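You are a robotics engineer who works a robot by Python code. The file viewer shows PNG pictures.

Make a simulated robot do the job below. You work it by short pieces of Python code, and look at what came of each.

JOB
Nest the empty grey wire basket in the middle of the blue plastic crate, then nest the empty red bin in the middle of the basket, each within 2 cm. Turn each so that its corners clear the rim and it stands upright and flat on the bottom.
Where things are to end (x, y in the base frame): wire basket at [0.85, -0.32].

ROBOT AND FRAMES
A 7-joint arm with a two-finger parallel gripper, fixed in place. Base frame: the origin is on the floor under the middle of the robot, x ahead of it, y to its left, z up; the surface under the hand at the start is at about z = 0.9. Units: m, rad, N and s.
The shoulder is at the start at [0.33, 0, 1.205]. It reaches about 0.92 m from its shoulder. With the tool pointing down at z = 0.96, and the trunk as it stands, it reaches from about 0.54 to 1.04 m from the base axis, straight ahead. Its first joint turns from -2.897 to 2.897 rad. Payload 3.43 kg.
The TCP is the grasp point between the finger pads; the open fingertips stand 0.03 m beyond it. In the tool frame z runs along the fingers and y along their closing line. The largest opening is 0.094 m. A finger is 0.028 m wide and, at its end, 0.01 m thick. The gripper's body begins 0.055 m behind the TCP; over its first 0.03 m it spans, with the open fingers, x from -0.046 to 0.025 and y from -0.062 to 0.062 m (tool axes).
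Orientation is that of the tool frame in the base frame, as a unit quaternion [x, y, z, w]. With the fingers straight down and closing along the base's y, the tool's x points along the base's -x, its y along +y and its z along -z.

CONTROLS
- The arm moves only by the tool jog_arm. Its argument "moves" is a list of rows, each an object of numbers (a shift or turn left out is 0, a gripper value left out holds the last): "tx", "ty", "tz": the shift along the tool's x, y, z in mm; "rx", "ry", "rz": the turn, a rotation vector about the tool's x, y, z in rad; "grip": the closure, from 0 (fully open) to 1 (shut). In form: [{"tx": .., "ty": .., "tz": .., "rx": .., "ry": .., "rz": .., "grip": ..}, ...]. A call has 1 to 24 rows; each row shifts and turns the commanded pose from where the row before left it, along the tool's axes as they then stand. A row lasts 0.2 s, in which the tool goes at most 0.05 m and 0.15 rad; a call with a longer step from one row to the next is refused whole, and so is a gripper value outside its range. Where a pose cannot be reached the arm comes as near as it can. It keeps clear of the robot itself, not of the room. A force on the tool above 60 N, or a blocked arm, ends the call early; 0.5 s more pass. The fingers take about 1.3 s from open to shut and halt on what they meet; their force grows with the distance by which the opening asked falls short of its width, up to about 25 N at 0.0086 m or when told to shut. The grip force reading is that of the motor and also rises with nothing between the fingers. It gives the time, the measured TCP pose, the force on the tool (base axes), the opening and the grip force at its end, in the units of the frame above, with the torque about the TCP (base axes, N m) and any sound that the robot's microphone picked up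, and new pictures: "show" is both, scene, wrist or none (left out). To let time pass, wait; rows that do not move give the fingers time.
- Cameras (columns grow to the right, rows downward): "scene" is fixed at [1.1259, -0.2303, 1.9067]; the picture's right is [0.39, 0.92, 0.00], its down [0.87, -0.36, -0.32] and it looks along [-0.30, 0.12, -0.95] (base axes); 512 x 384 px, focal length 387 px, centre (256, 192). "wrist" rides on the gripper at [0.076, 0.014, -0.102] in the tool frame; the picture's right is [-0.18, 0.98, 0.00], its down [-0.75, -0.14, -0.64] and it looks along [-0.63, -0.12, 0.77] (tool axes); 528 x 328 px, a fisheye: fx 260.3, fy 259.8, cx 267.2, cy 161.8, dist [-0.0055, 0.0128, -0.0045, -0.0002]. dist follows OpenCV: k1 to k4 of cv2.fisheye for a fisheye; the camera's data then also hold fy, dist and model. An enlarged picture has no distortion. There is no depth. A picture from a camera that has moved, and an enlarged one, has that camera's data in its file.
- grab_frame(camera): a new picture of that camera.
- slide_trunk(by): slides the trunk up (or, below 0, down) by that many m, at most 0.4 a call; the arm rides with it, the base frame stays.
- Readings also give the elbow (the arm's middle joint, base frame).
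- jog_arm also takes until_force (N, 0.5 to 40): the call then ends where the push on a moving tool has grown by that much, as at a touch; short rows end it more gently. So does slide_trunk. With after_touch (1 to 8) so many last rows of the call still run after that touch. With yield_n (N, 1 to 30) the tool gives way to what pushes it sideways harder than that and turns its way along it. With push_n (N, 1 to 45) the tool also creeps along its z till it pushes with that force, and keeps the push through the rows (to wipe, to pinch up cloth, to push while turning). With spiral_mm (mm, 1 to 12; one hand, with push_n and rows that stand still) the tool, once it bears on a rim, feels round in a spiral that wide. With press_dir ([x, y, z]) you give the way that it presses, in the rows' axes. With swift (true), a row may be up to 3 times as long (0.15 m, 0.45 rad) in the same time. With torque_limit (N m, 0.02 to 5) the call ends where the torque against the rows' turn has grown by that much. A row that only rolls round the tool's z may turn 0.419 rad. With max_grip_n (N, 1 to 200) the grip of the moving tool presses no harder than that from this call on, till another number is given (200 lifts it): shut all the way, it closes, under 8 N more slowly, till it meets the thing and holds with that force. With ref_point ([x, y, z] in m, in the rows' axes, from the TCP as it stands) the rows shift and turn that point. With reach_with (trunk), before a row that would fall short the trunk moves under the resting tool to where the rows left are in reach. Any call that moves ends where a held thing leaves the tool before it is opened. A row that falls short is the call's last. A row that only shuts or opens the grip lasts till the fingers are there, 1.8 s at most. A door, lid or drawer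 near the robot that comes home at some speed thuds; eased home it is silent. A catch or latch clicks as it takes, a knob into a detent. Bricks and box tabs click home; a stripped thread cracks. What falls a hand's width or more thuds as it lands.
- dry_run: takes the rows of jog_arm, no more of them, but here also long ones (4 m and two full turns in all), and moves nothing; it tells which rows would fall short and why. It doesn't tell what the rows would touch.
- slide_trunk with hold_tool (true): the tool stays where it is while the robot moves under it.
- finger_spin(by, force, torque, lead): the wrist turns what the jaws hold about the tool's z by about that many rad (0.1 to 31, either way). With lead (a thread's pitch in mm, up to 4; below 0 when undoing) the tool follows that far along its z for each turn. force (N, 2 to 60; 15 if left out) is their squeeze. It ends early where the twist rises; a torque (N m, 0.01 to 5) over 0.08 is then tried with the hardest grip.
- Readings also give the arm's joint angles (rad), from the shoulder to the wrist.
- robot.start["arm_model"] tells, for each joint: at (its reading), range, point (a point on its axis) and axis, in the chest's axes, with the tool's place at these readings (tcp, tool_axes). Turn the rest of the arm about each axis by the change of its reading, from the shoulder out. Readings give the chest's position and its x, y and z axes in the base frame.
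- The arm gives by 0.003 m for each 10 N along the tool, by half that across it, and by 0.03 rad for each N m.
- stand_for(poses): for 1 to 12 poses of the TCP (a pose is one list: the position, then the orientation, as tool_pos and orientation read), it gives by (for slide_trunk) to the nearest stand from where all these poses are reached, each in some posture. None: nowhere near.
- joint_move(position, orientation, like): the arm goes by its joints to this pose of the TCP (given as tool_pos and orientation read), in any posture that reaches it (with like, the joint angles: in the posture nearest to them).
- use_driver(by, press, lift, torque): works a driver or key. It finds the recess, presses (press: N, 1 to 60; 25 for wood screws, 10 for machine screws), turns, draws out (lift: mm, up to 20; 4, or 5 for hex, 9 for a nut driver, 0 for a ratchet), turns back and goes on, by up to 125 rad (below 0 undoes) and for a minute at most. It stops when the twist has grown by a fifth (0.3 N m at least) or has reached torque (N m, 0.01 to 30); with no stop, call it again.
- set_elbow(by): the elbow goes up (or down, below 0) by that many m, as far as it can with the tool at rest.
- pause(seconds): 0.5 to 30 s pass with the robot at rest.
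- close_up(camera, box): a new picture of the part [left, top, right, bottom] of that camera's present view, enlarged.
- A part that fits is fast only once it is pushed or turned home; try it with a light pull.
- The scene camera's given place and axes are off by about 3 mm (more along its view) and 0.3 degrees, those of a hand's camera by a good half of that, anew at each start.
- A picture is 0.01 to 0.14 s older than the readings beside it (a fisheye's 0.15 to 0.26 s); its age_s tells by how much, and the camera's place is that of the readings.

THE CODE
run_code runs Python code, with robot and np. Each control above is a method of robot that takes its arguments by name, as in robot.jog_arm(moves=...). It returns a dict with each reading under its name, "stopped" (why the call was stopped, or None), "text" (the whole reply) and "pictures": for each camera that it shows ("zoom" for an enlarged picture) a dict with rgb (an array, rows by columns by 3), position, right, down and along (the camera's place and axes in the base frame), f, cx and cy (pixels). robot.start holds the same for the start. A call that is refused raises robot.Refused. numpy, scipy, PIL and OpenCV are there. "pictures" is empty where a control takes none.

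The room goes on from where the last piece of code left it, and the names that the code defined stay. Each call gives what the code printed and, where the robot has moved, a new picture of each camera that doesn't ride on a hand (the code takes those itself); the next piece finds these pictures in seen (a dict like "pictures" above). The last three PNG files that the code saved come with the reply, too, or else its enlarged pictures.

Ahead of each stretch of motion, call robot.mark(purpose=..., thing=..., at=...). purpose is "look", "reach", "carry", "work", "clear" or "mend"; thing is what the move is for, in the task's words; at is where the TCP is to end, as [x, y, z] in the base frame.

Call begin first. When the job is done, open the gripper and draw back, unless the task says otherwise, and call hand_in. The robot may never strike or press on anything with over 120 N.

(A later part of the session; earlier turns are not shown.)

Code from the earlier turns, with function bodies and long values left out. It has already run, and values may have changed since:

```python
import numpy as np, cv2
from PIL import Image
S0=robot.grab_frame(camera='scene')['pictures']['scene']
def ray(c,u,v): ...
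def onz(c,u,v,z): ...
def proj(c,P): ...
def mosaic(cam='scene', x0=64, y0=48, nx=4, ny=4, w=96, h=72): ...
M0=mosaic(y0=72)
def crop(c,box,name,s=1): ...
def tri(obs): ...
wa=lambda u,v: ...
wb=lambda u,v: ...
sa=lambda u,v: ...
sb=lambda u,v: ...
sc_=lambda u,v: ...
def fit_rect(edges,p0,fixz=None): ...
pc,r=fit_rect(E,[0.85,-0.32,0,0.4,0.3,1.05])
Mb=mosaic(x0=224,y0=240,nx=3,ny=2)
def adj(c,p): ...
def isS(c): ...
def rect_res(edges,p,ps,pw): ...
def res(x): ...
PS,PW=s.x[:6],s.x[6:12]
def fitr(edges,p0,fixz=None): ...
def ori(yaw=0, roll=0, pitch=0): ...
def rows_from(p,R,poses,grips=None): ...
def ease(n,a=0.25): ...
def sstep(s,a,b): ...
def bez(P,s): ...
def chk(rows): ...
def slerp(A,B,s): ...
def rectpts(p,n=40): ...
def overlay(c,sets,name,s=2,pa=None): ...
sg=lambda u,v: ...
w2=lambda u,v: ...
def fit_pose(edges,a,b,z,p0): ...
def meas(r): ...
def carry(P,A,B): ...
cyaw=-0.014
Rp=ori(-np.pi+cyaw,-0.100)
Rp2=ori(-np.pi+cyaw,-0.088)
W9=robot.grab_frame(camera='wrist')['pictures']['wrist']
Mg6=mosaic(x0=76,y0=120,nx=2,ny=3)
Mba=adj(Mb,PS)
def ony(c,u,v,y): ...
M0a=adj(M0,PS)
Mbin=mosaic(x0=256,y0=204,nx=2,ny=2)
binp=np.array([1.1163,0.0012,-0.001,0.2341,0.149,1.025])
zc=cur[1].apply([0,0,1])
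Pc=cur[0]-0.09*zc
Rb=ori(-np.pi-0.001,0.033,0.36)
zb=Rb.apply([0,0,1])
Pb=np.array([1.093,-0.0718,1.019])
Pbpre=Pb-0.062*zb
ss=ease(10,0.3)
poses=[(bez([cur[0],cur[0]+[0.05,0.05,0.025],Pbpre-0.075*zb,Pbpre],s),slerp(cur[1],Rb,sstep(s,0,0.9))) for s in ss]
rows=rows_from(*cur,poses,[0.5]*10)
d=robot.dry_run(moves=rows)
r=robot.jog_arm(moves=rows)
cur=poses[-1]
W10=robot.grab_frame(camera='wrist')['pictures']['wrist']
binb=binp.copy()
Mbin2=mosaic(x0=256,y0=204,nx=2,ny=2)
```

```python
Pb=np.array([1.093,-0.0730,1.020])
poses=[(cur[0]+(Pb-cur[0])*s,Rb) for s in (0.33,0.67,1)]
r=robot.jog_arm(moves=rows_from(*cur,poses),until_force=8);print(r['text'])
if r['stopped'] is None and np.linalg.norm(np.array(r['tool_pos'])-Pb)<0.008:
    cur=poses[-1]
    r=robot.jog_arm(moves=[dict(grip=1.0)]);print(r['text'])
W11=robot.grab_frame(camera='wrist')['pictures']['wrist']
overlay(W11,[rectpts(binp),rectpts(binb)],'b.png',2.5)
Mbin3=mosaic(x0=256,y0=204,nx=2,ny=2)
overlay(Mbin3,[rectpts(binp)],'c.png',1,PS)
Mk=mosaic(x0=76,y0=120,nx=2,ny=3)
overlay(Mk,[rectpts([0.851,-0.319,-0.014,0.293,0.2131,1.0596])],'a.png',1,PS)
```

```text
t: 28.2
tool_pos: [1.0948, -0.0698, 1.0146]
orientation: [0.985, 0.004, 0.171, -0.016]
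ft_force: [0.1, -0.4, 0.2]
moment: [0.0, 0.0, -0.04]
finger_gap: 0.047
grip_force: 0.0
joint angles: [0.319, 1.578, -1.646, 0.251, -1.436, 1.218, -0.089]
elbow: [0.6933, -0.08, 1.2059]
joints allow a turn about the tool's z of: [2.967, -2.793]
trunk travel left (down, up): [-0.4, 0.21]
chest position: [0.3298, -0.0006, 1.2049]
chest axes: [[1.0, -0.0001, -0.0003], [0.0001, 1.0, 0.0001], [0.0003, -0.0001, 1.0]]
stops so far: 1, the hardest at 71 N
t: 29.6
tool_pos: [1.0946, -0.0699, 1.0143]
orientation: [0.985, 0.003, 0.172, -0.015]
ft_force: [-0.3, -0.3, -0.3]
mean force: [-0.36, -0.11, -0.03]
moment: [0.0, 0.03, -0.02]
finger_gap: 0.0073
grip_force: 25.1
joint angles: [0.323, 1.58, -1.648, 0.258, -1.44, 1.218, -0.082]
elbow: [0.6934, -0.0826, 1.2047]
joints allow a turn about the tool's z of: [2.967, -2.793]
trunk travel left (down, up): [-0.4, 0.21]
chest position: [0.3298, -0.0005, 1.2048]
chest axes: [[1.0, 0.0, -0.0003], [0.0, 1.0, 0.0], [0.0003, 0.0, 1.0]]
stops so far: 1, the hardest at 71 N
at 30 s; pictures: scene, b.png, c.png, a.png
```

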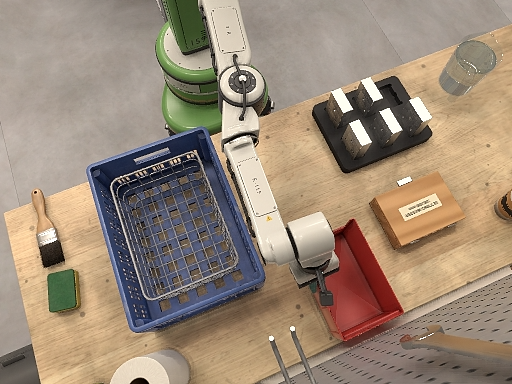

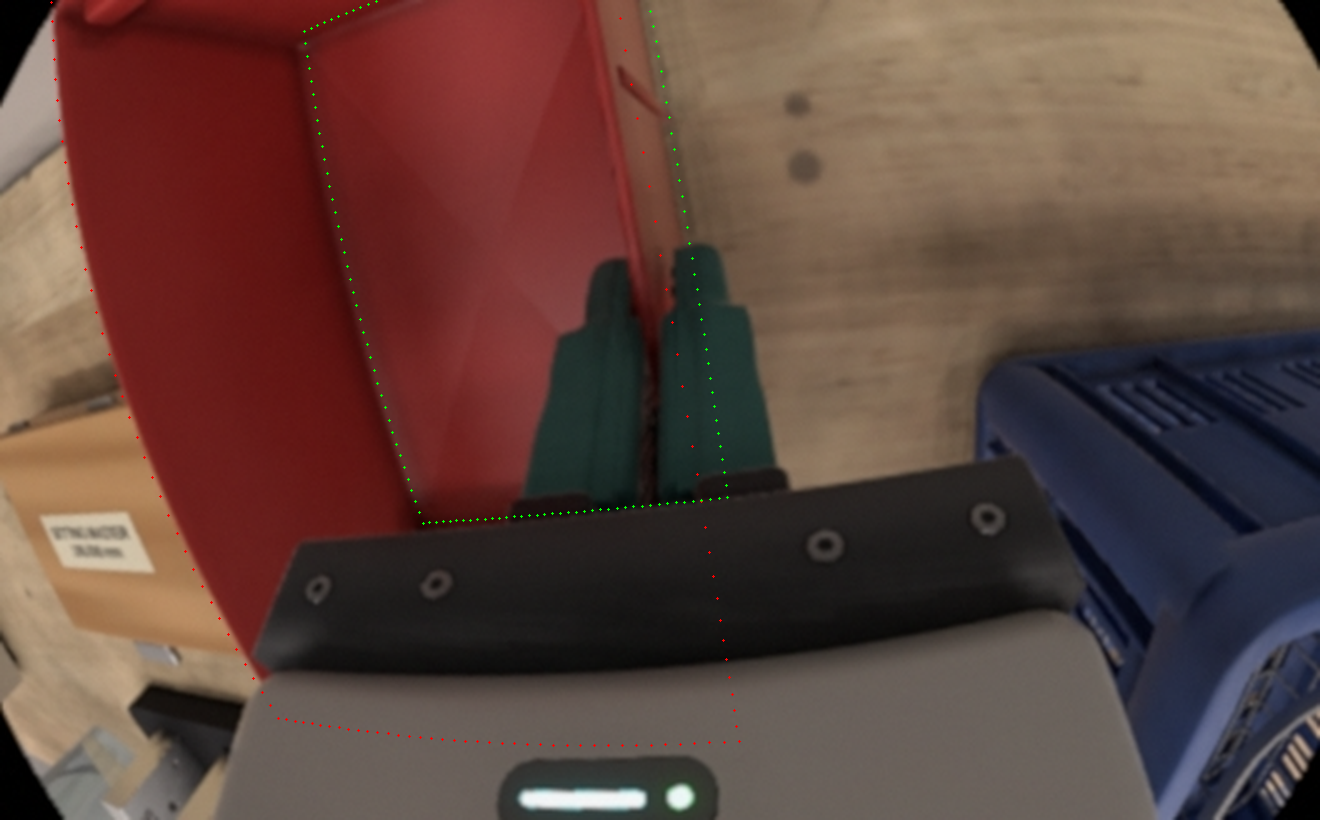

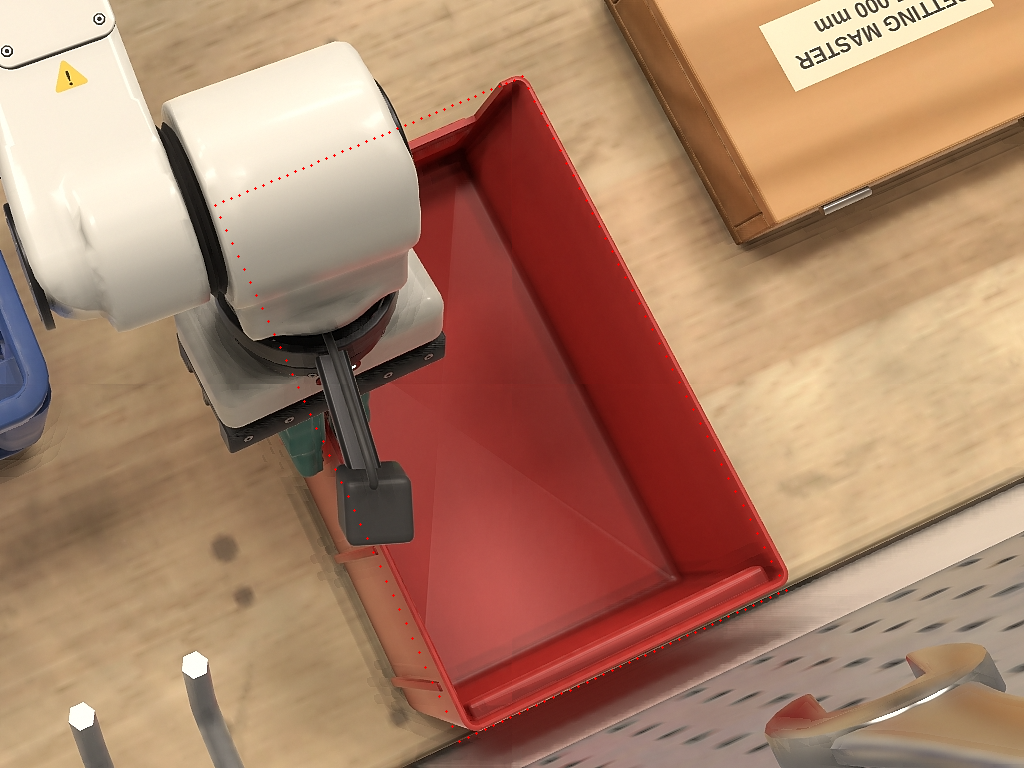

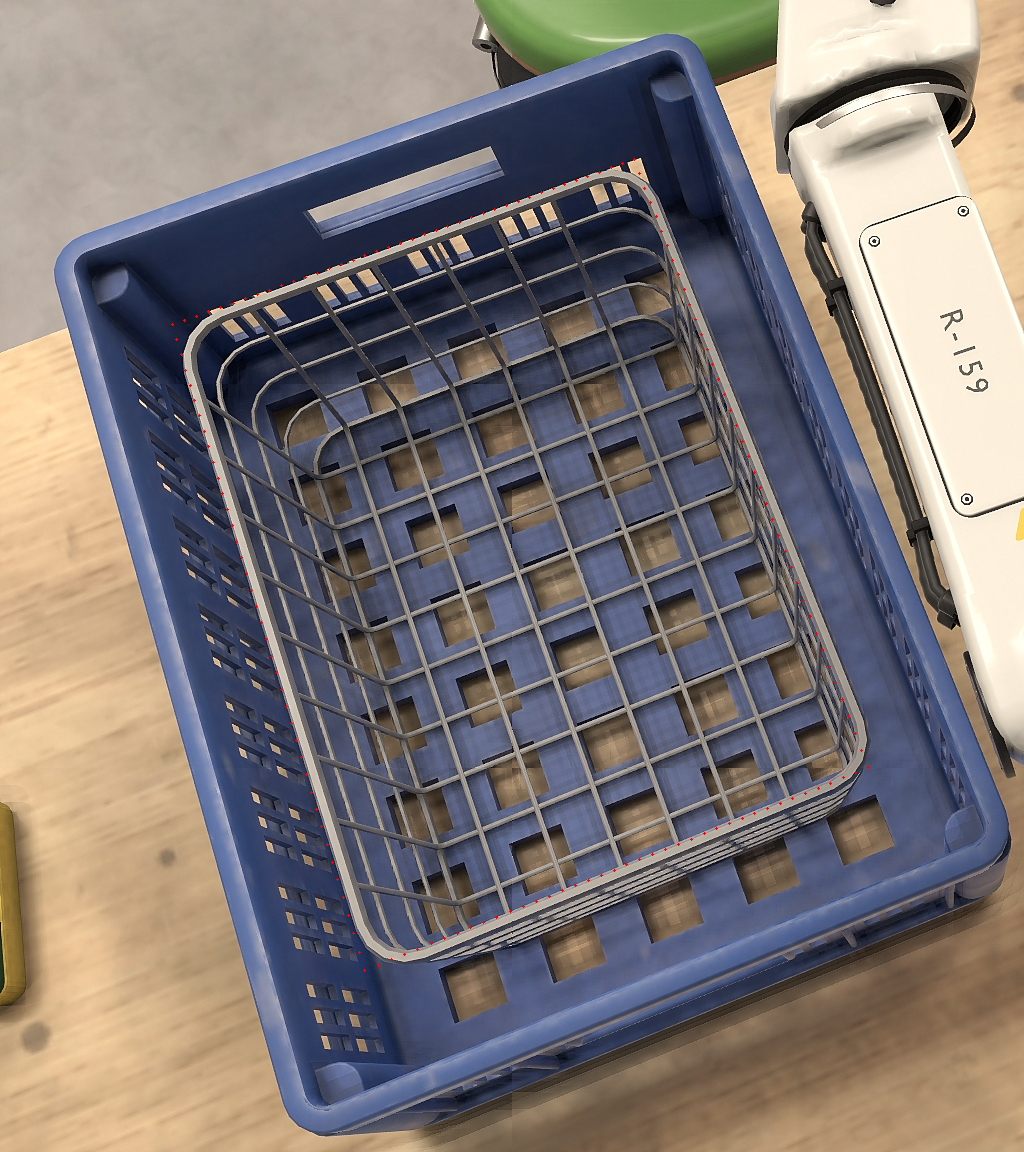

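```python
k=lambda u,v:(Mk,u,v)
Ek={0:[k(262,299),k(440,236),k(560,193)],1:[k(672,250),k(765,495),k(845,700)],2:[k(800,798),k(640,868),k(470,937)],3:[k(203,420),k(275,655),k(350,900)]}
bk,rr=fitr(Ek,[0.85,-0.32,-0.014,0.293,0.213,1.0596],1.0596);print('basket',bk,rr)
k=lambda u,v:(Mbin3,u,v)
bn,rr=fit_pose({1:[k(543,103),k(665,340),k(784,570)],2:[k(770,592),k(630,660),k(490,725)],3:[k(378,560),k(420,642),k(458,715)]},0.2341,0.149,1.025,binp);print('bin',bn,rr)
B0=meas(r)
bnb=bn.copy();bnb[3:]=[0.226,0.141,0.9]
offb=bn[:2]-B0[0][:2];print(offb)
tgt=bk[:2]-offb
robot.mark(purpose='carry',thing='red bin',at=[float(tgt[0]),float(tgt[1]),1.035])
poses=[(bez([cur[0],cur[0]+[-0.003,0,0.025],cur[0]+[-0.015,0,0.05]],s),Rb) for s in ease(4,0.4)]
r=robot.jog_arm(moves=rows_from(*cur,poses));print(r['text'])
cur=poses[-1]
B1=meas(r)
sets=[carry(rectpts(bn),B0,B1),carry(rectpts(bnb),B0,B1)]
W12=robot.grab_frame(camera='wrist')['pictures']['wrist']
overlay(W12,sets,'b.png',2.5)
Mbin4=mosaic(x0=256,y0=204,nx=2,ny=2)
overlay(Mbin4,sets,'c.png',1,PS)
print(sets[1][:,2].min(),sets[1][:,2].max())
```

```text
basket [ 0.854  -0.3176 -0.0102  0.2924  0.2125  1.0596] [-0.5  0.1  0.4  0.7 -0.4 -0.4 -1.2  0.6  0.6 -0.3  0.   0.3  0. ]
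bin [1.1153 0.0037 0.0017 0.2341 0.149  1.025 ] [ 0.8  0.4  0.3 -0.6  0.3  0.3 -2.1 -0.5  1.1]
[0.0207 0.0736]
t: 30.9
tool_pos: [1.0785, -0.0703, 1.0643]
orientation: [0.985, 0.004, 0.171, -0.015]
ft_force: [-0.1, 0.0, -2.9]
moment: [-0.25, 0.08, -0.02]
finger_gap: 0.0073
grip_force: 25.3
joint angles: [0.429, 1.665, -1.644, 0.478, -1.447, 1.274, 0.037]
elbow: [0.6826, -0.1198, 1.2356]
joints allow a turn about the tool's z of: [2.967, -2.967]
trunk travel left (down, up): [-0.4, 0.21]
chest position: [0.3299, -0.0005, 1.2048]
chest axes: [[1.0, 0.0, -0.0004], [0.0, 1.0, 0.0], [0.0004, 0.0, 1.0]]
stops so far: 1, the hardest at 71 N
0.9496906770149427 0.9501780052546918
at 31 s; pictures: scene, b.png, c.png
```

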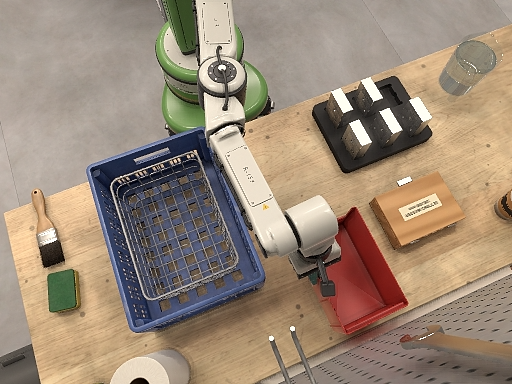

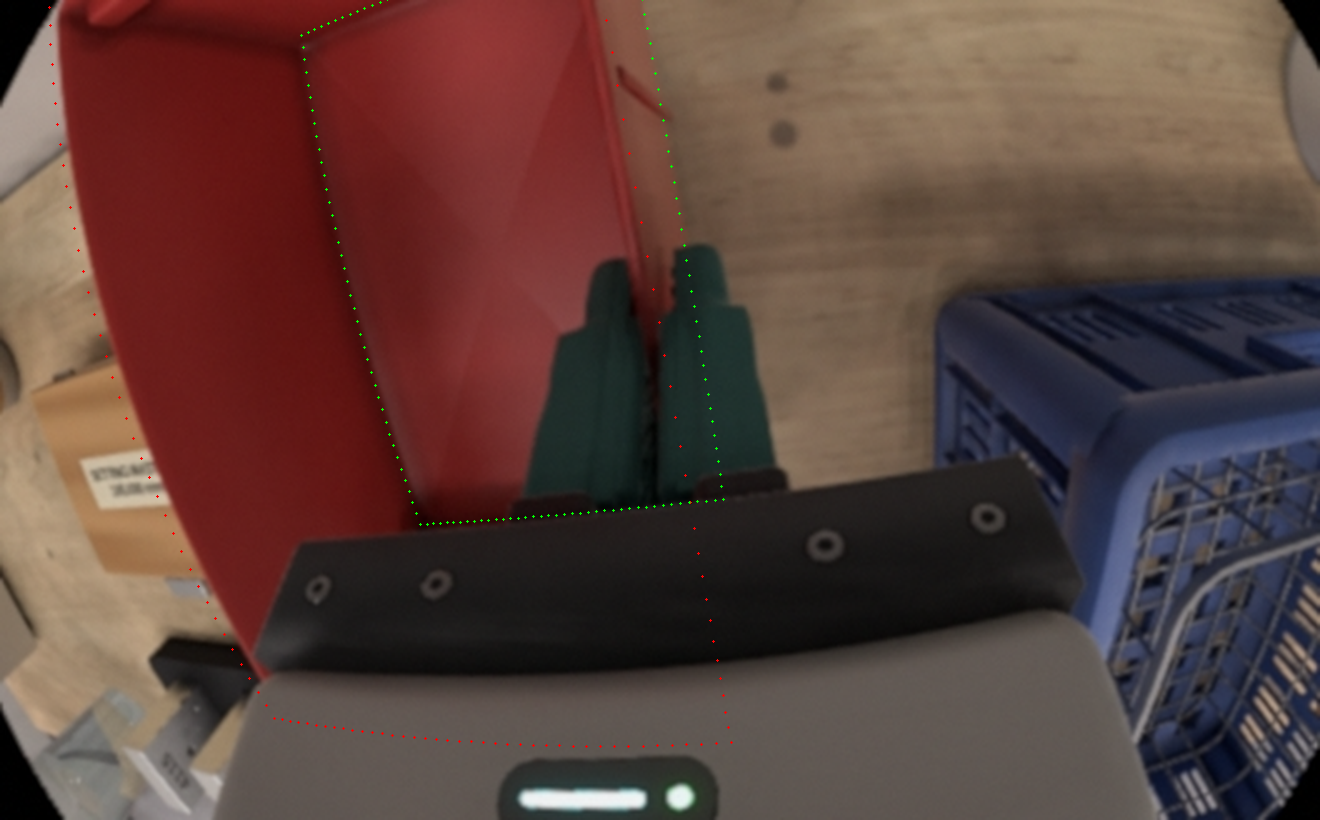

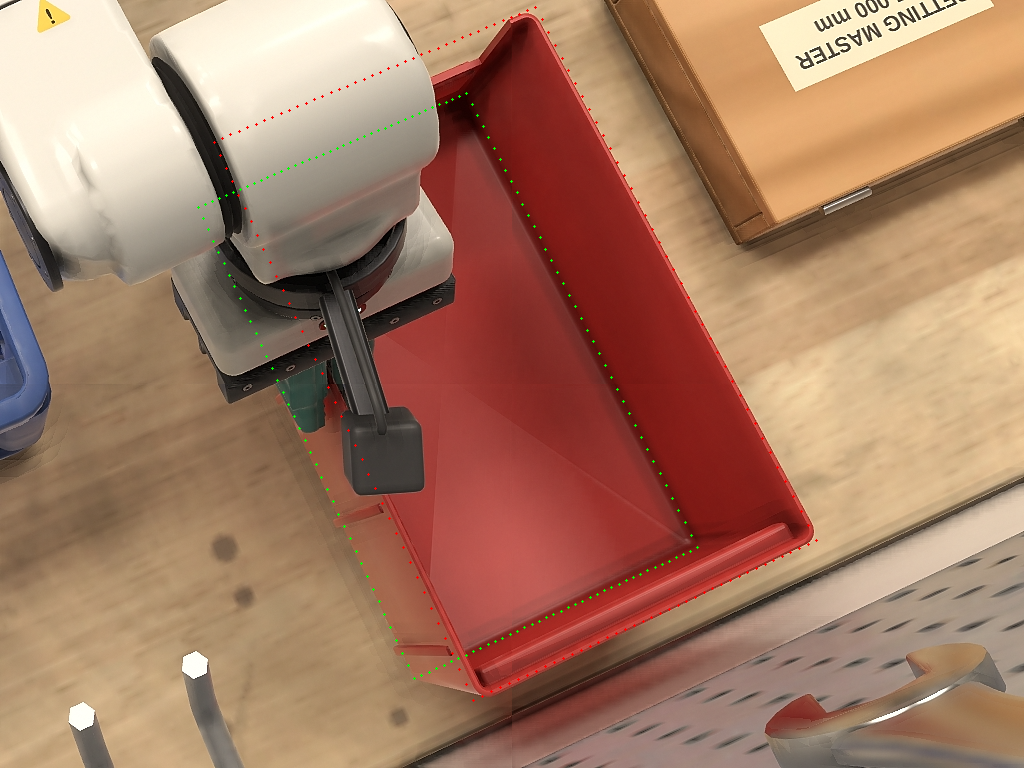

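```python
Rq=ori(-np.pi-0.013,0.036,0.36)
Ph=np.array([0.853-0.0215,-0.318-0.0735-0.002,1.212])
ctrl=[cur[0],[1.045,-0.073,1.19],[0.97,-0.08,1.26],[0.86,-0.24,1.245],Ph+[0,0.02,0.03],Ph]
ts=np.linspace(0,1,400);pts=np.array([bez(ctrl,t) for t in ts]);L=np.r_[0,np.cumsum(np.linalg.norm(np.diff(pts,axis=0),axis=1))]
ss=ease(17,0.22)
poses=[(np.array([np.interp(s*L[-1],L,pts[:,i]) for i in range(3)]),slerp(Rb,Rq,s)) for s in ss]
ok=True
for p,Q in poses:
    B=carry(rectpts(bnb),B0,(p,Q));T=carry(rectpts(bn),B0,(p,Q))
    print(p,'bottom',round(B[:,2].min()-0.005,3),'ymin',round(T[:,1].min(),3),'xmax',round(T[:,0].max(),3))
    if T[:,1].min()<-0.15 and (B[:,2].min()-0.005<1.088 or T[:,0].max()>1.12): ok=False
rows=rows_from(*cur,poses);print(chk(rows),ok)
d=robot.dry_run(moves=rows);print(d['text'])
assert ok and 'every row is in reach' in d['text']
r=robot.jog_arm(moves=rows);print(r['text'])
cur=poses[-1]
B2=meas(r)
sets=[carry(rectpts(bn),B0,B2),carry(rectpts(bnb),B0,B2),rectpts(bk)]
W13=robot.grab_frame(camera='wrist')['pictures']['wrist']
overlay(W13,sets,'b.png',2.5)
Mk2=mosaic(x0=66,y0=100,nx=2,ny=3)
overlay(Mk2,sets,'c.png',1,PS)
print(sets[0].mean(0),sets[1].mean(0),sets[1][:,2].min(),sets[1][:,2].max())
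```

```text
[ 1.0771 -0.073   1.0731] bottom 0.953 ymin -0.074 xmax 1.215
[ 1.073  -0.0731  1.0866] bottom 0.966 ymin -0.074 xmax 1.211
[ 1.0627 -0.074   1.1135] bottom 0.993 ymin -0.075 xmax 1.2
[ 1.0454 -0.0783  1.1462] bottom 1.026 ymin -0.079 xmax 1.183
[ 1.0232 -0.0884  1.1756] bottom 1.055 ymin -0.09 xmax 1.161
[ 0.9981 -0.1052  1.1989] bottom 1.078 ymin -0.106 xmax 1.136
[ 0.9724 -0.1278  1.2157] bottom 1.095 ymin -0.129 xmax 1.111
[ 0.9478 -0.1547  1.227 ] bottom 1.106 ymin -0.156 xmax 1.086
[ 0.9248 -0.1843  1.2341] bottom 1.114 ymin -0.186 xmax 1.063
[ 0.9036 -0.216   1.238 ] bottom 1.117 ymin -0.218 xmax 1.042
[ 0.8845 -0.249   1.2394] bottom 1.119 ymin -0.251 xmax 1.023
[ 0.8673 -0.2831  1.2386] bottom 1.118 ymin -0.285 xmax 1.006
[ 0.8523 -0.3182  1.2357] bottom 1.115 ymin -0.32 xmax 0.991
[ 0.8402 -0.353   1.2301] bottom 1.11 ymin -0.355 xmax 0.979
[ 0.8334 -0.3797  1.222 ] bottom 1.101 ymin -0.382 xmax 0.973
[ 0.8316 -0.3915  1.2145] bottom 1.094 ymin -0.394 xmax 0.971
[ 0.8315 -0.3935  1.212 ] bottom 1.091 ymin -0.396 xmax 0.971
(np.float64(38.216549365456515), np.float64(0.000845065068919867)) True
every row is in reach
t: 35.4
tool_pos: [0.835, -0.3917, 1.2121]
orientation: [0.985, -0.002, 0.173, -0.015]
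ft_force: [-0.5, -0.2, -2.6]
moment: [-0.29, 0.1, -0.03]
finger_gap: 0.0075
grip_force: 25.4
joint angles: [1.318, 1.833, -1.426, 0.995, -1.3, 1.506, -0.269]
elbow: [0.4567, -0.3365, 1.3061]
joints allow a turn about the tool's z of: [3.316, -2.618]
trunk travel left (down, up): [-0.4, 0.21]
chest position: [0.3298, -0.0006, 1.2048]
chest axes: [[1.0, 0.0, -0.0003], [0.0, 1.0, 0.0001], [0.0003, -0.0001, 1.0]]
stops so far: 1, the hardest at 71 N
[ 0.8564 -0.3183  1.223 ] [ 0.8567 -0.3181  1.098 ] 1.097638579265501 1.098292686733649
at 35 s; pictures: scene, b.png, c.png
```

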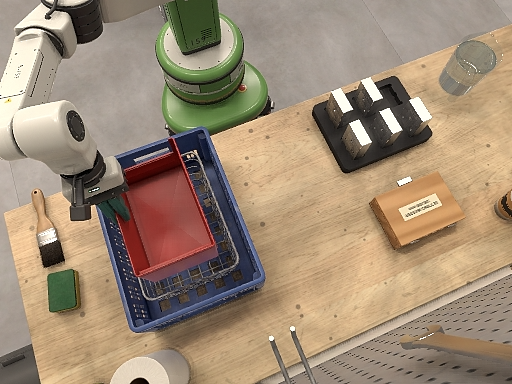

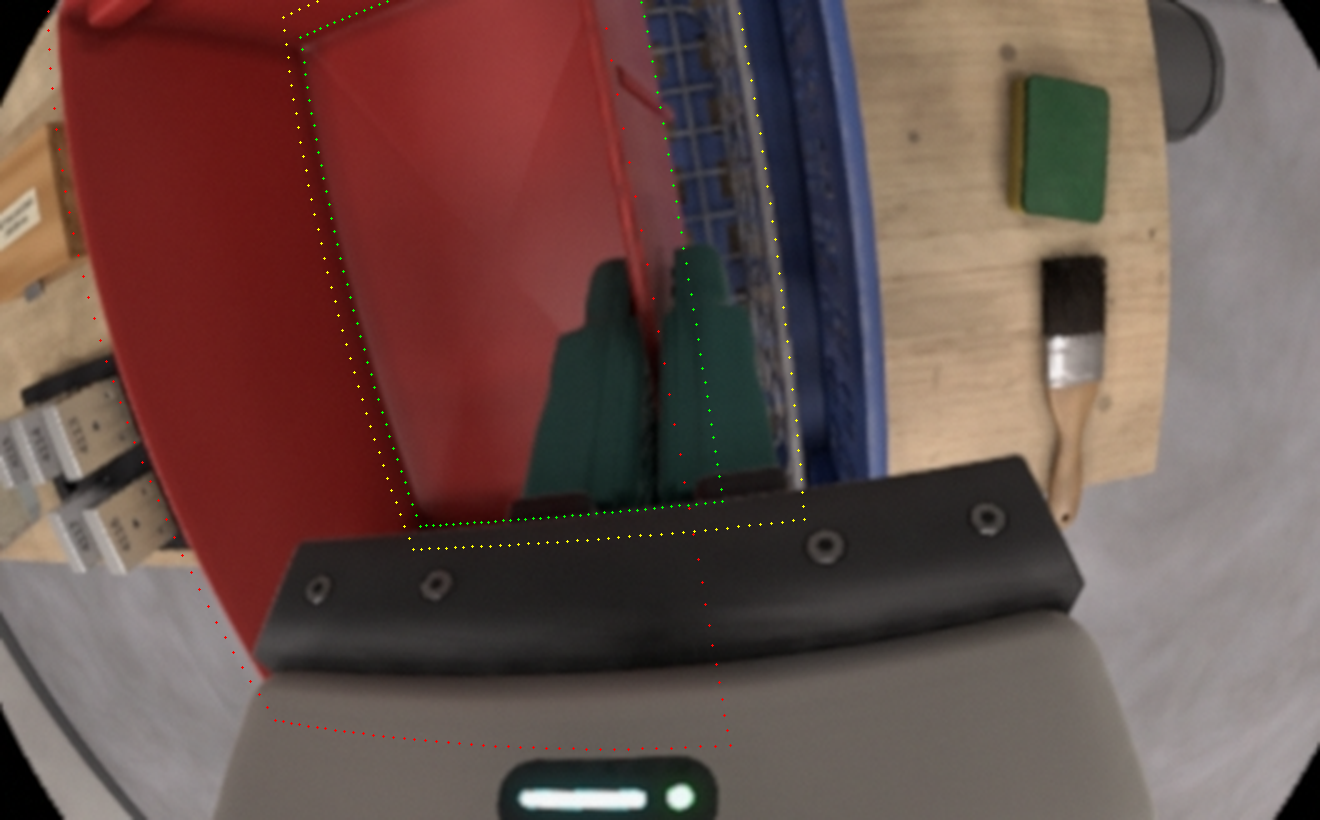

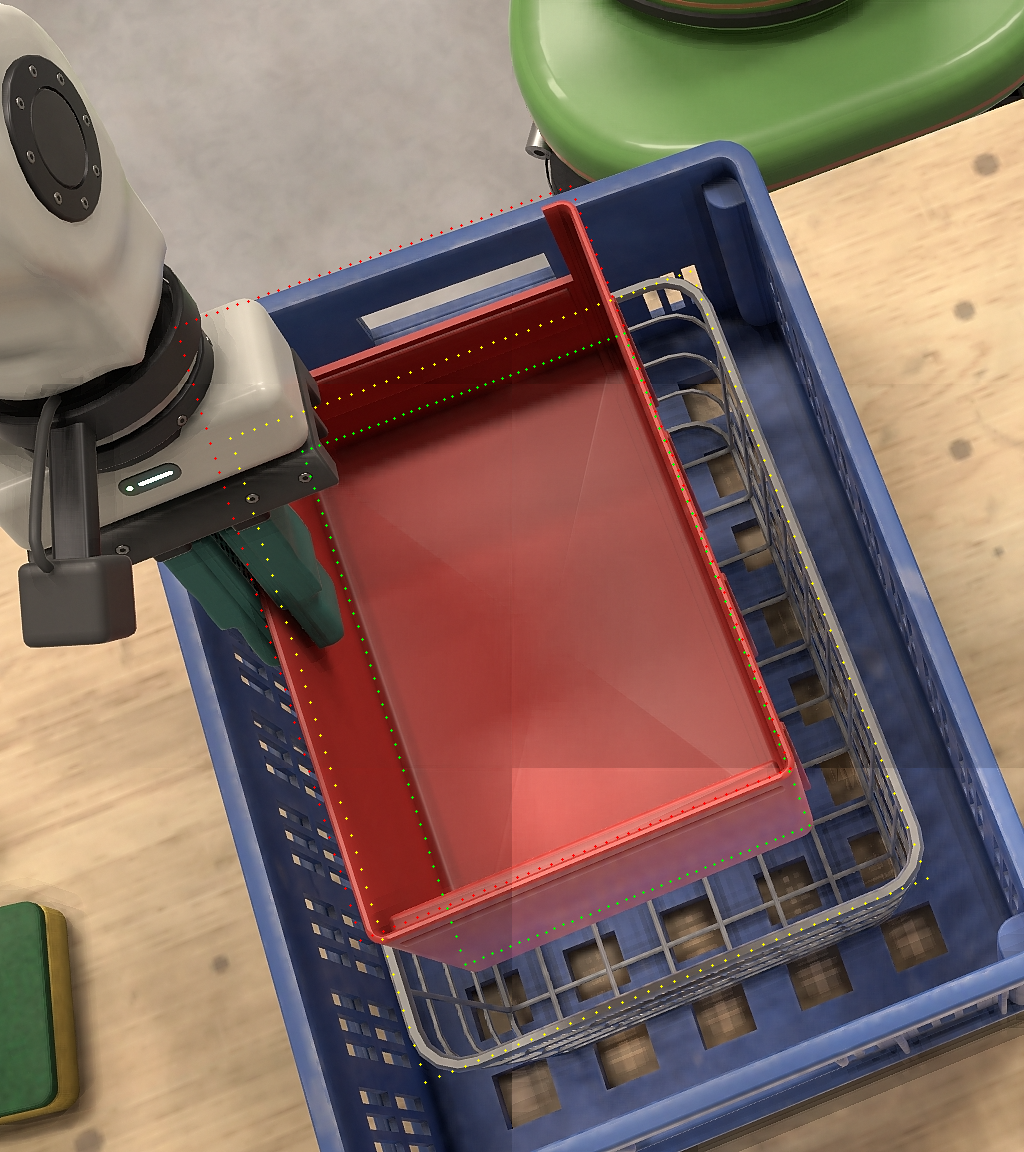

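```python
P1=np.array([cur[0][0]-0.0035,cur[0][1]+0.001,1.052])
ss=ease(8,0.3)
poses=[(np.r_[cur[0][:2]+(P1[:2]-cur[0][:2])*min(1,3*s),cur[0][2]+(P1[2]-cur[0][2])*s],Rq) for s in ss]
r=robot.jog_arm(moves=rows_from(*cur,poses));print(r['text'])
assert r['stopped'] is None and r['ft_force'][2]<-1.2
cur=poses[-1]
poses=[(cur[0]+[0,0,-0.003*i],Rq) for i in range(1,9)]
r=robot.jog_arm(moves=rows_from(*cur,poses),until_force=4.5);print(r['text'])
B3=meas(r)
sets=[carry(rectpts(bn),B0,B3),carry(rectpts(bnb),B0,B3),rectpts(bk)]
W14=robot.grab_frame(camera='wrist')['pictures']['wrist']
overlay(W14,sets,'b.png',2.5)
Mk3=mosaic(x0=76,y0=120,nx=2,ny=3)
overlay(Mk3,sets,'c.png',1,PS)
print(sets[0].mean(0),sets[1].mean(0),sets[1][:,2].min(),sets[1][:,2].max())
```

```text
t: 37.3
tool_pos: [0.8276, -0.3914, 1.0509]
orientation: [0.985, -0.002, 0.173, -0.014]
ft_force: [0.0, -0.4, -3.4]
moment: [-0.24, 0.07, -0.02]
finger_gap: 0.0075
grip_force: 25.3
joint angles: [1.396, 1.613, -1.541, 1.199, -1.443, 1.278, -0.206]
elbow: [0.4337, -0.3601, 1.2203]
joints allow a turn about the tool's z of: [3.142, -2.793]
trunk travel left (down, up): [-0.4, 0.21]
chest position: [0.3297, -0.0007, 1.2049]
chest axes: [[1.0, 0.0, -0.0002], [0.0, 1.0, 0.0002], [0.0002, -0.0002, 1.0]]
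stops so far: 1, the hardest at 71 N
t: 39.6
tool_pos: [0.8282, -0.3921, 1.0316]
orientation: [0.985, -0.002, 0.174, -0.016]
ft_force: [-0.8, 0.6, -1.6]
moment: [-0.14, 0.19, 0.07]
finger_gap: 0.0073
grip_force: 25.0
joint angles: [1.396, 1.587, -1.559, 1.196, -1.457, 1.255, -0.211]
elbow: [0.4309, -0.3609, 1.2111]
joints allow a turn about the tool's z of: [3.142, -2.793]
trunk travel left (down, up): [-0.4, 0.21]
chest position: [0.3297, -0.0006, 1.2048]
chest axes: [[1.0, 0.0, -0.0002], [0.0, 1.0, 0.0001], [0.0002, -0.0001, 1.0]]
stops so far: 1, the hardest at 71 N
stopped in row 8: the force on the tool changed by as much as was asked; the commanded pose now lies on the row's line, as far along as the tool got
[ 0.8496 -0.3187  1.0427] [ 0.8501 -0.3183  0.9177] 0.9169656327402635 0.9183412937305474
at 40 s; pictures: scene, b.png, c.png
```

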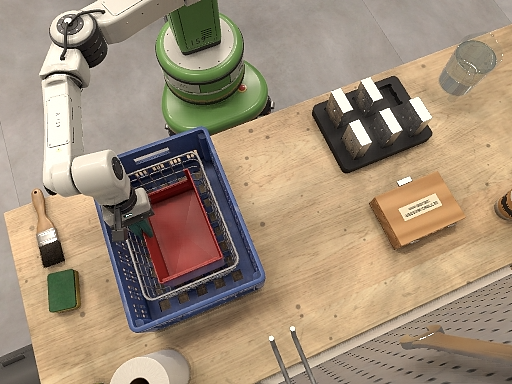

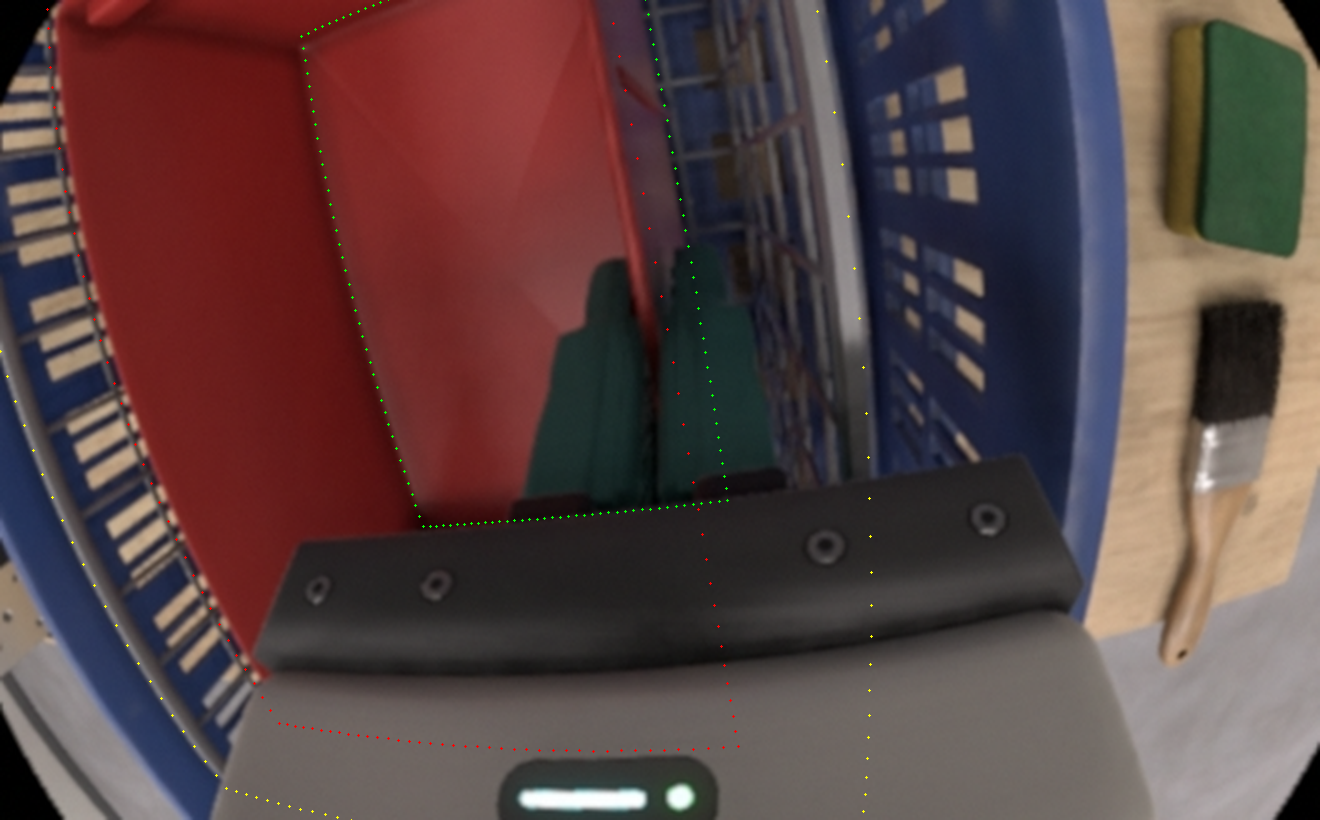

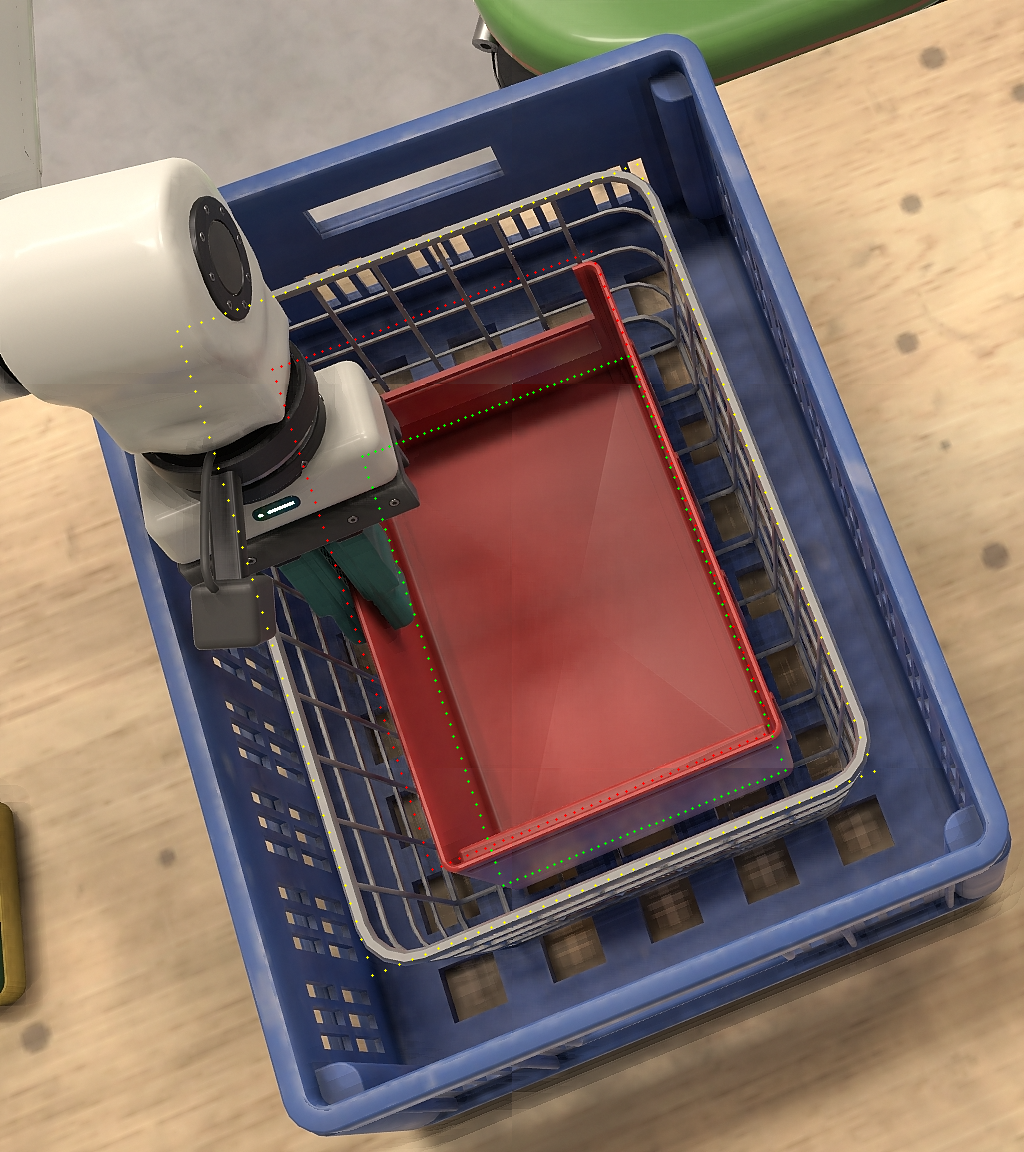

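```python
cur=(np.array([P1[0],P1[1],1.0318]),Rq)
poses=[(cur[0]+[0,0,-0.001],Rq)]
robot.mark(purpose='clear',thing='red bin',at=[0.76,-0.39,1.22])
r=robot.jog_arm(moves=rows_from(*cur,poses)+[dict(grip=0.825)]);print(r['text'])
cur=poses[-1]
W15=robot.grab_frame(camera='wrist')['pictures']['wrist']
overlay(W15,[],'b.png',2.5)
```

```text
t: 40.5
tool_pos: [0.8284, -0.3921, 1.0312]
orientation: [0.985, -0.001, 0.173, -0.017]
ft_force: [0.1, 0.0, -0.4]
moment: [0.01, 0.01, -0.04]
finger_gap: 0.0164
grip_force: 0.1
joint angles: [1.395, 1.587, -1.559, 1.196, -1.457, 1.255, -0.211]
elbow: [0.4336, -0.3607, 1.2088]
joints allow a turn about the tool's z of: [3.142, -2.793]
trunk travel left (down, up): [-0.4, 0.21]
chest position: [0.3297, -0.0006, 1.2049]
chest axes: [[1.0, 0.0, -0.0002], [0.0, 1.0, 0.0001], [0.0002, -0.0001, 1.0]]
stops so far: 1, the hardest at 71 N
at 41 s; pictures: scene, b.png
```

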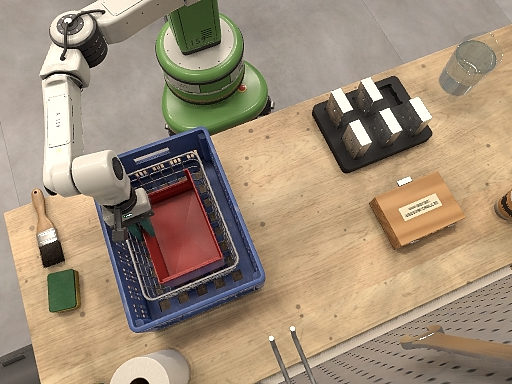

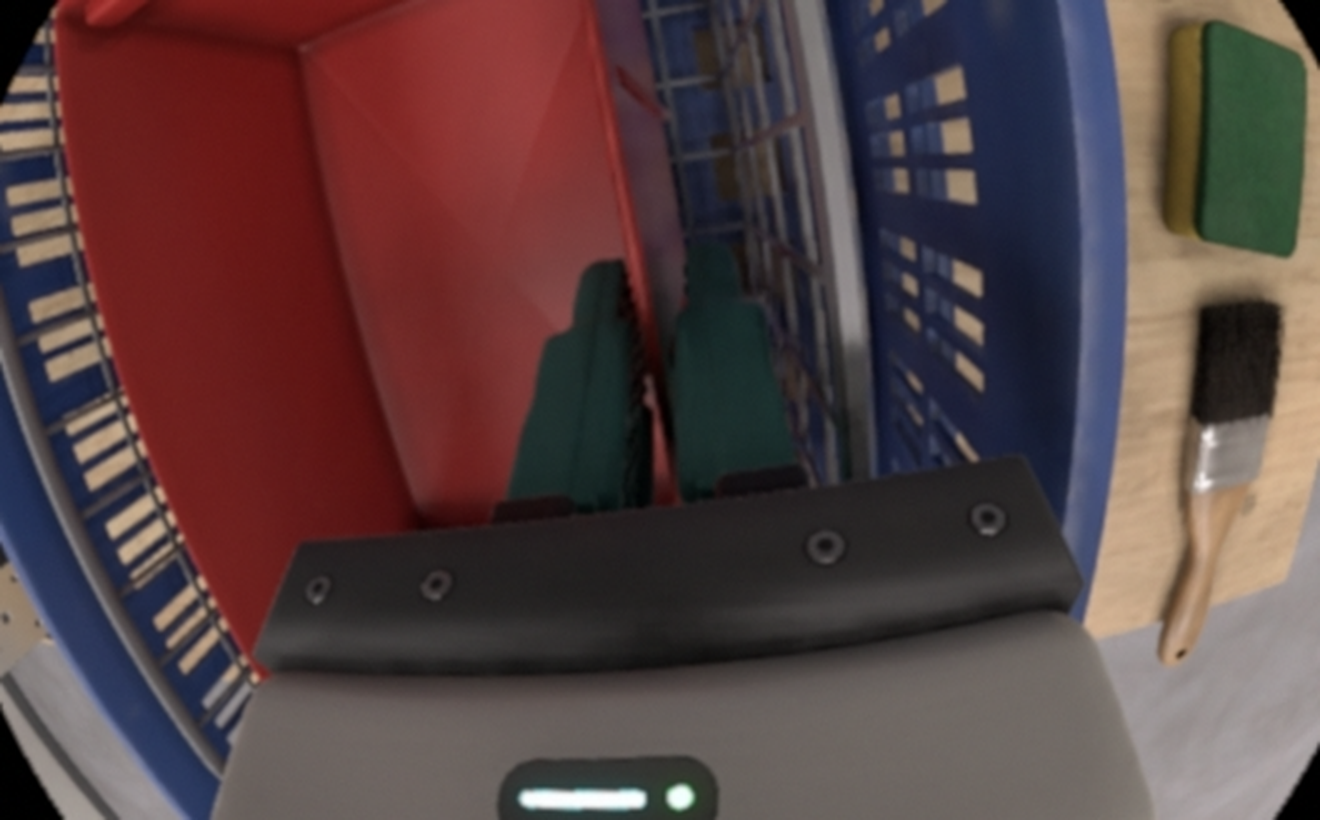

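```python
zq=Rq.apply([0,0,1])
Pe=cur[0]-0.205*zq
ss=ease(9,0.35)
poses=[(cur[0]+(Pe-cur[0])*s,Rq) for s in ss]
grips=[0.0 if p[2]>1.15 else None for p,_ in poses]
print([round(p[2],3) for p,_ in poses],grips)
r=robot.jog_arm(moves=rows_from(*cur,poses,grips));print(r['text'])
cur=poses[-1]
Mf=mosaic(x0=76,y0=120,nx=2,ny=3)
overlay(Mf,[],'c.png',1,PS)
W16=robot.grab_frame(camera='wrist')['pictures']['wrist']
overlay(W16,[rectpts([0.851,-0.318,-0.012,0.2341,0.149,1.042]),rectpts(bk)],'b.png',2.5)
```

```text
[np.float64(1.034), np.float64(1.05), np.float64(1.078), np.float64(1.111), np.float64(1.143), np.float64(1.175), np.float64(1.204), np.float64(1.219), np.float64(1.223)] [None, None, None, None, None, 0.0, 0.0, 0.0, 0.0]
t: 42.9
tool_pos: [0.7595, -0.3982, 1.2236]
orientation: [0.985, -0.002, 0.172, -0.016]
ft_force: [-0.5, 0.6, 0.1]
moment: [0.0, 0.01, 0.01]
finger_gap: 0.0939
grip_force: 0.1
joint angles: [1.534, 1.847, -1.37, 1.23, -1.257, 1.517, -0.23]
elbow: [0.3808, -0.3509, 1.3141]
joints allow a turn about the tool's z of: [3.316, -2.793]
trunk travel left (down, up): [-0.4, 0.21]
chest position: [0.3297, -0.0006, 1.2049]
chest axes: [[1.0, 0.0, -0.0002], [0.0, 1.0, 0.0001], [0.0002, -0.0001, 1.0]]
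stops so far: 1, the hardest at 71 N
at 43 s; pictures: scene, c.png, b.png
```

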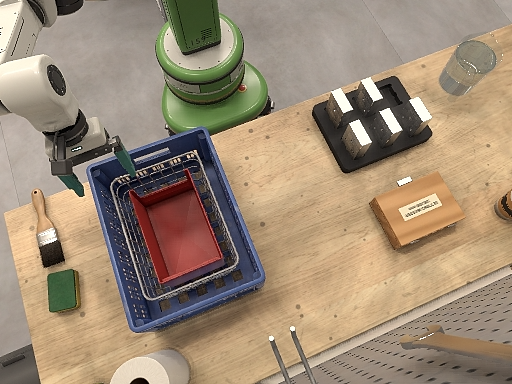

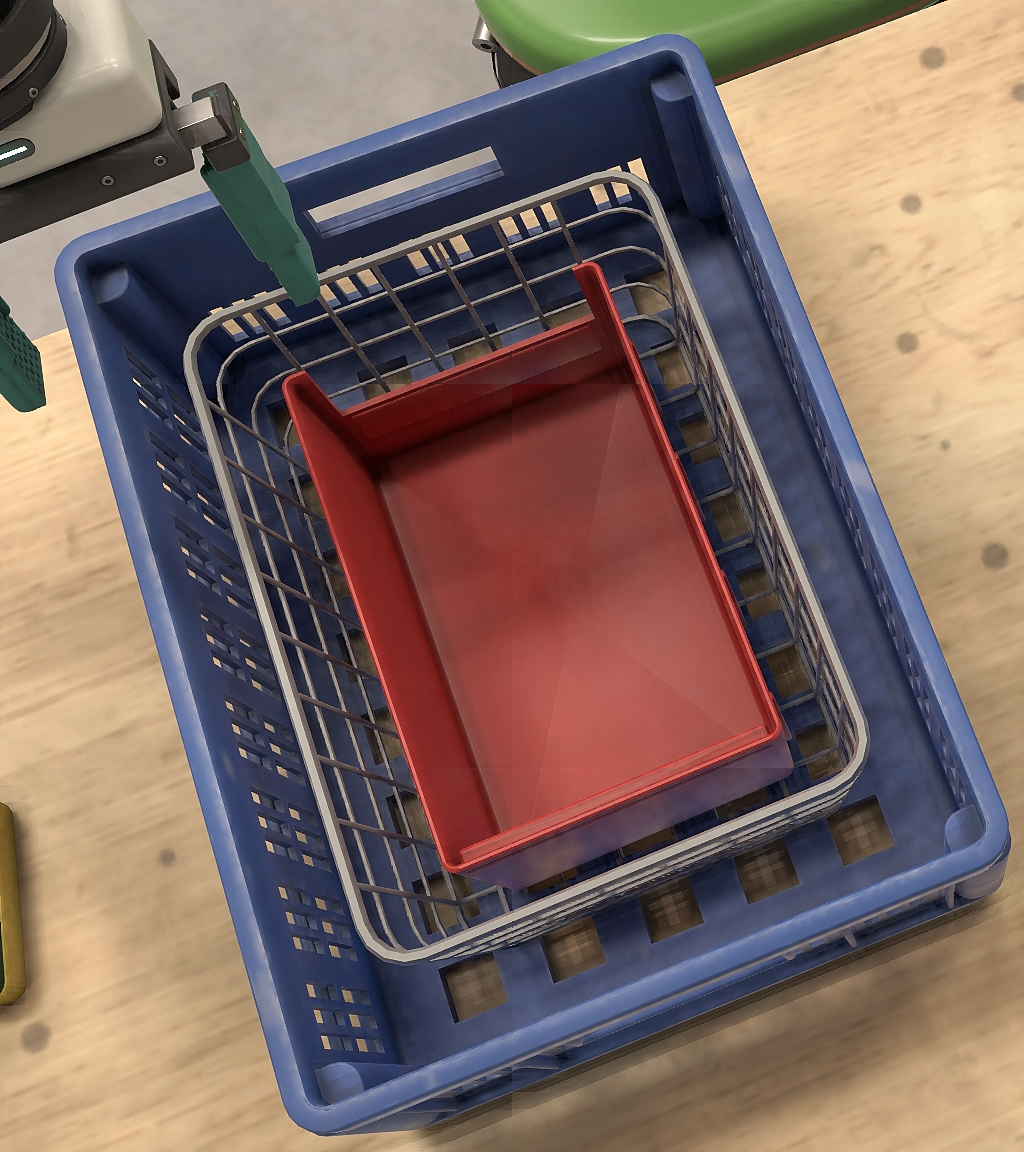

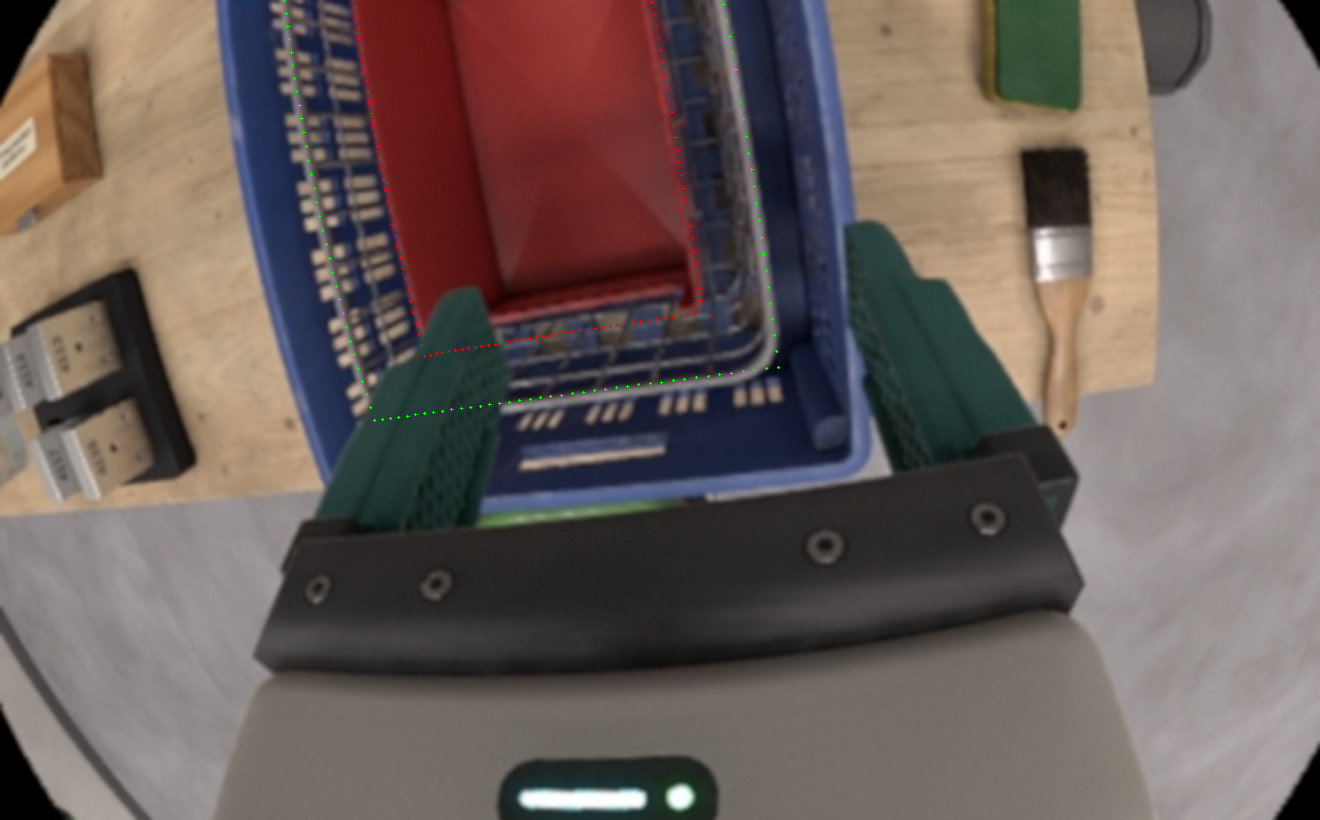

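```python
k=lambda u,v:(Mf,u,v)
bf,rr=fitr({0:[k(298,371),k(585,263)],1:[k(606,280),k(690,500),k(780,725)],2:[k(765,746),k(620,806),k(470,868)],3:[k(286,395),k(365,632),k(441,858)]},[0.85,-0.32,0,0.234,0.149,1.042],1.042);print('bin',bf,rr)
kf,rr=fitr({0:[k(262,299),k(440,236),k(560,193)],1:[k(672,250),k(765,495),k(845,700)],2:[k(800,798),k(640,868),k(470,937)],3:[k(203,420),k(275,655),k(350,900)]},bk,1.0596);print('basket',kf,rr)
cf,rr=fitr({0:[k(115,221),k(365,132),k(615,45)],1:[k(720,94),k(865,464),k(990,784)],2:[k(955,882),k(665,999),k(375,1116)],3:[k(60,304),k(165,694),k(270,1069)]},pc,1.0666);print('crate',cf,rr)
print('basket-crate',kf[:2]-cf[:2],'bin-basket',bf[:2]-kf[:2],'basket-target',kf[:2]-[0.85,-0.32])
overlay(Mf,[rectpts(bf),rectpts(kf),rectpts(cf)],'c.png',1,PS)
S9=robot.grab_frame(camera='scene')['pictures']['scene']
Image.fromarray(((S9['rgb'].astype(int)+S0['rgb'])//2).astype(np.uint8)).resize((1024,768),Image.LANCZOS).save('a.png')
```

```text
bin [ 0.8543 -0.3158  0.0011  0.2344  0.148   1.042 ] [-0.2  0.2  0.4 -0.5  0.2  0.1  0.  -0.1 -0.2 -0.1  0.3  0. ]
basket [ 0.854  -0.3176 -0.0102  0.2924  0.2125  1.0596] [-0.5  0.1  0.4  0.7 -0.4 -0.4 -1.2  0.6  0.6 -0.3  0.   0.3  0. ]
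crate [ 0.8518 -0.3176 -0.0199  0.402   0.3001  1.0666] [ 1.1 -0.3 -0.8  0.7 -0.  -0.7  0.1 -0.  -0.1  0.1 -0.5  0.5  0. ]
basket-crate [ 0.0022 -0.    ] bin-basket [0.0003 0.0018] basket-target [0.004  0.0024]
at 43 s; pictures: c.png, a.png
```

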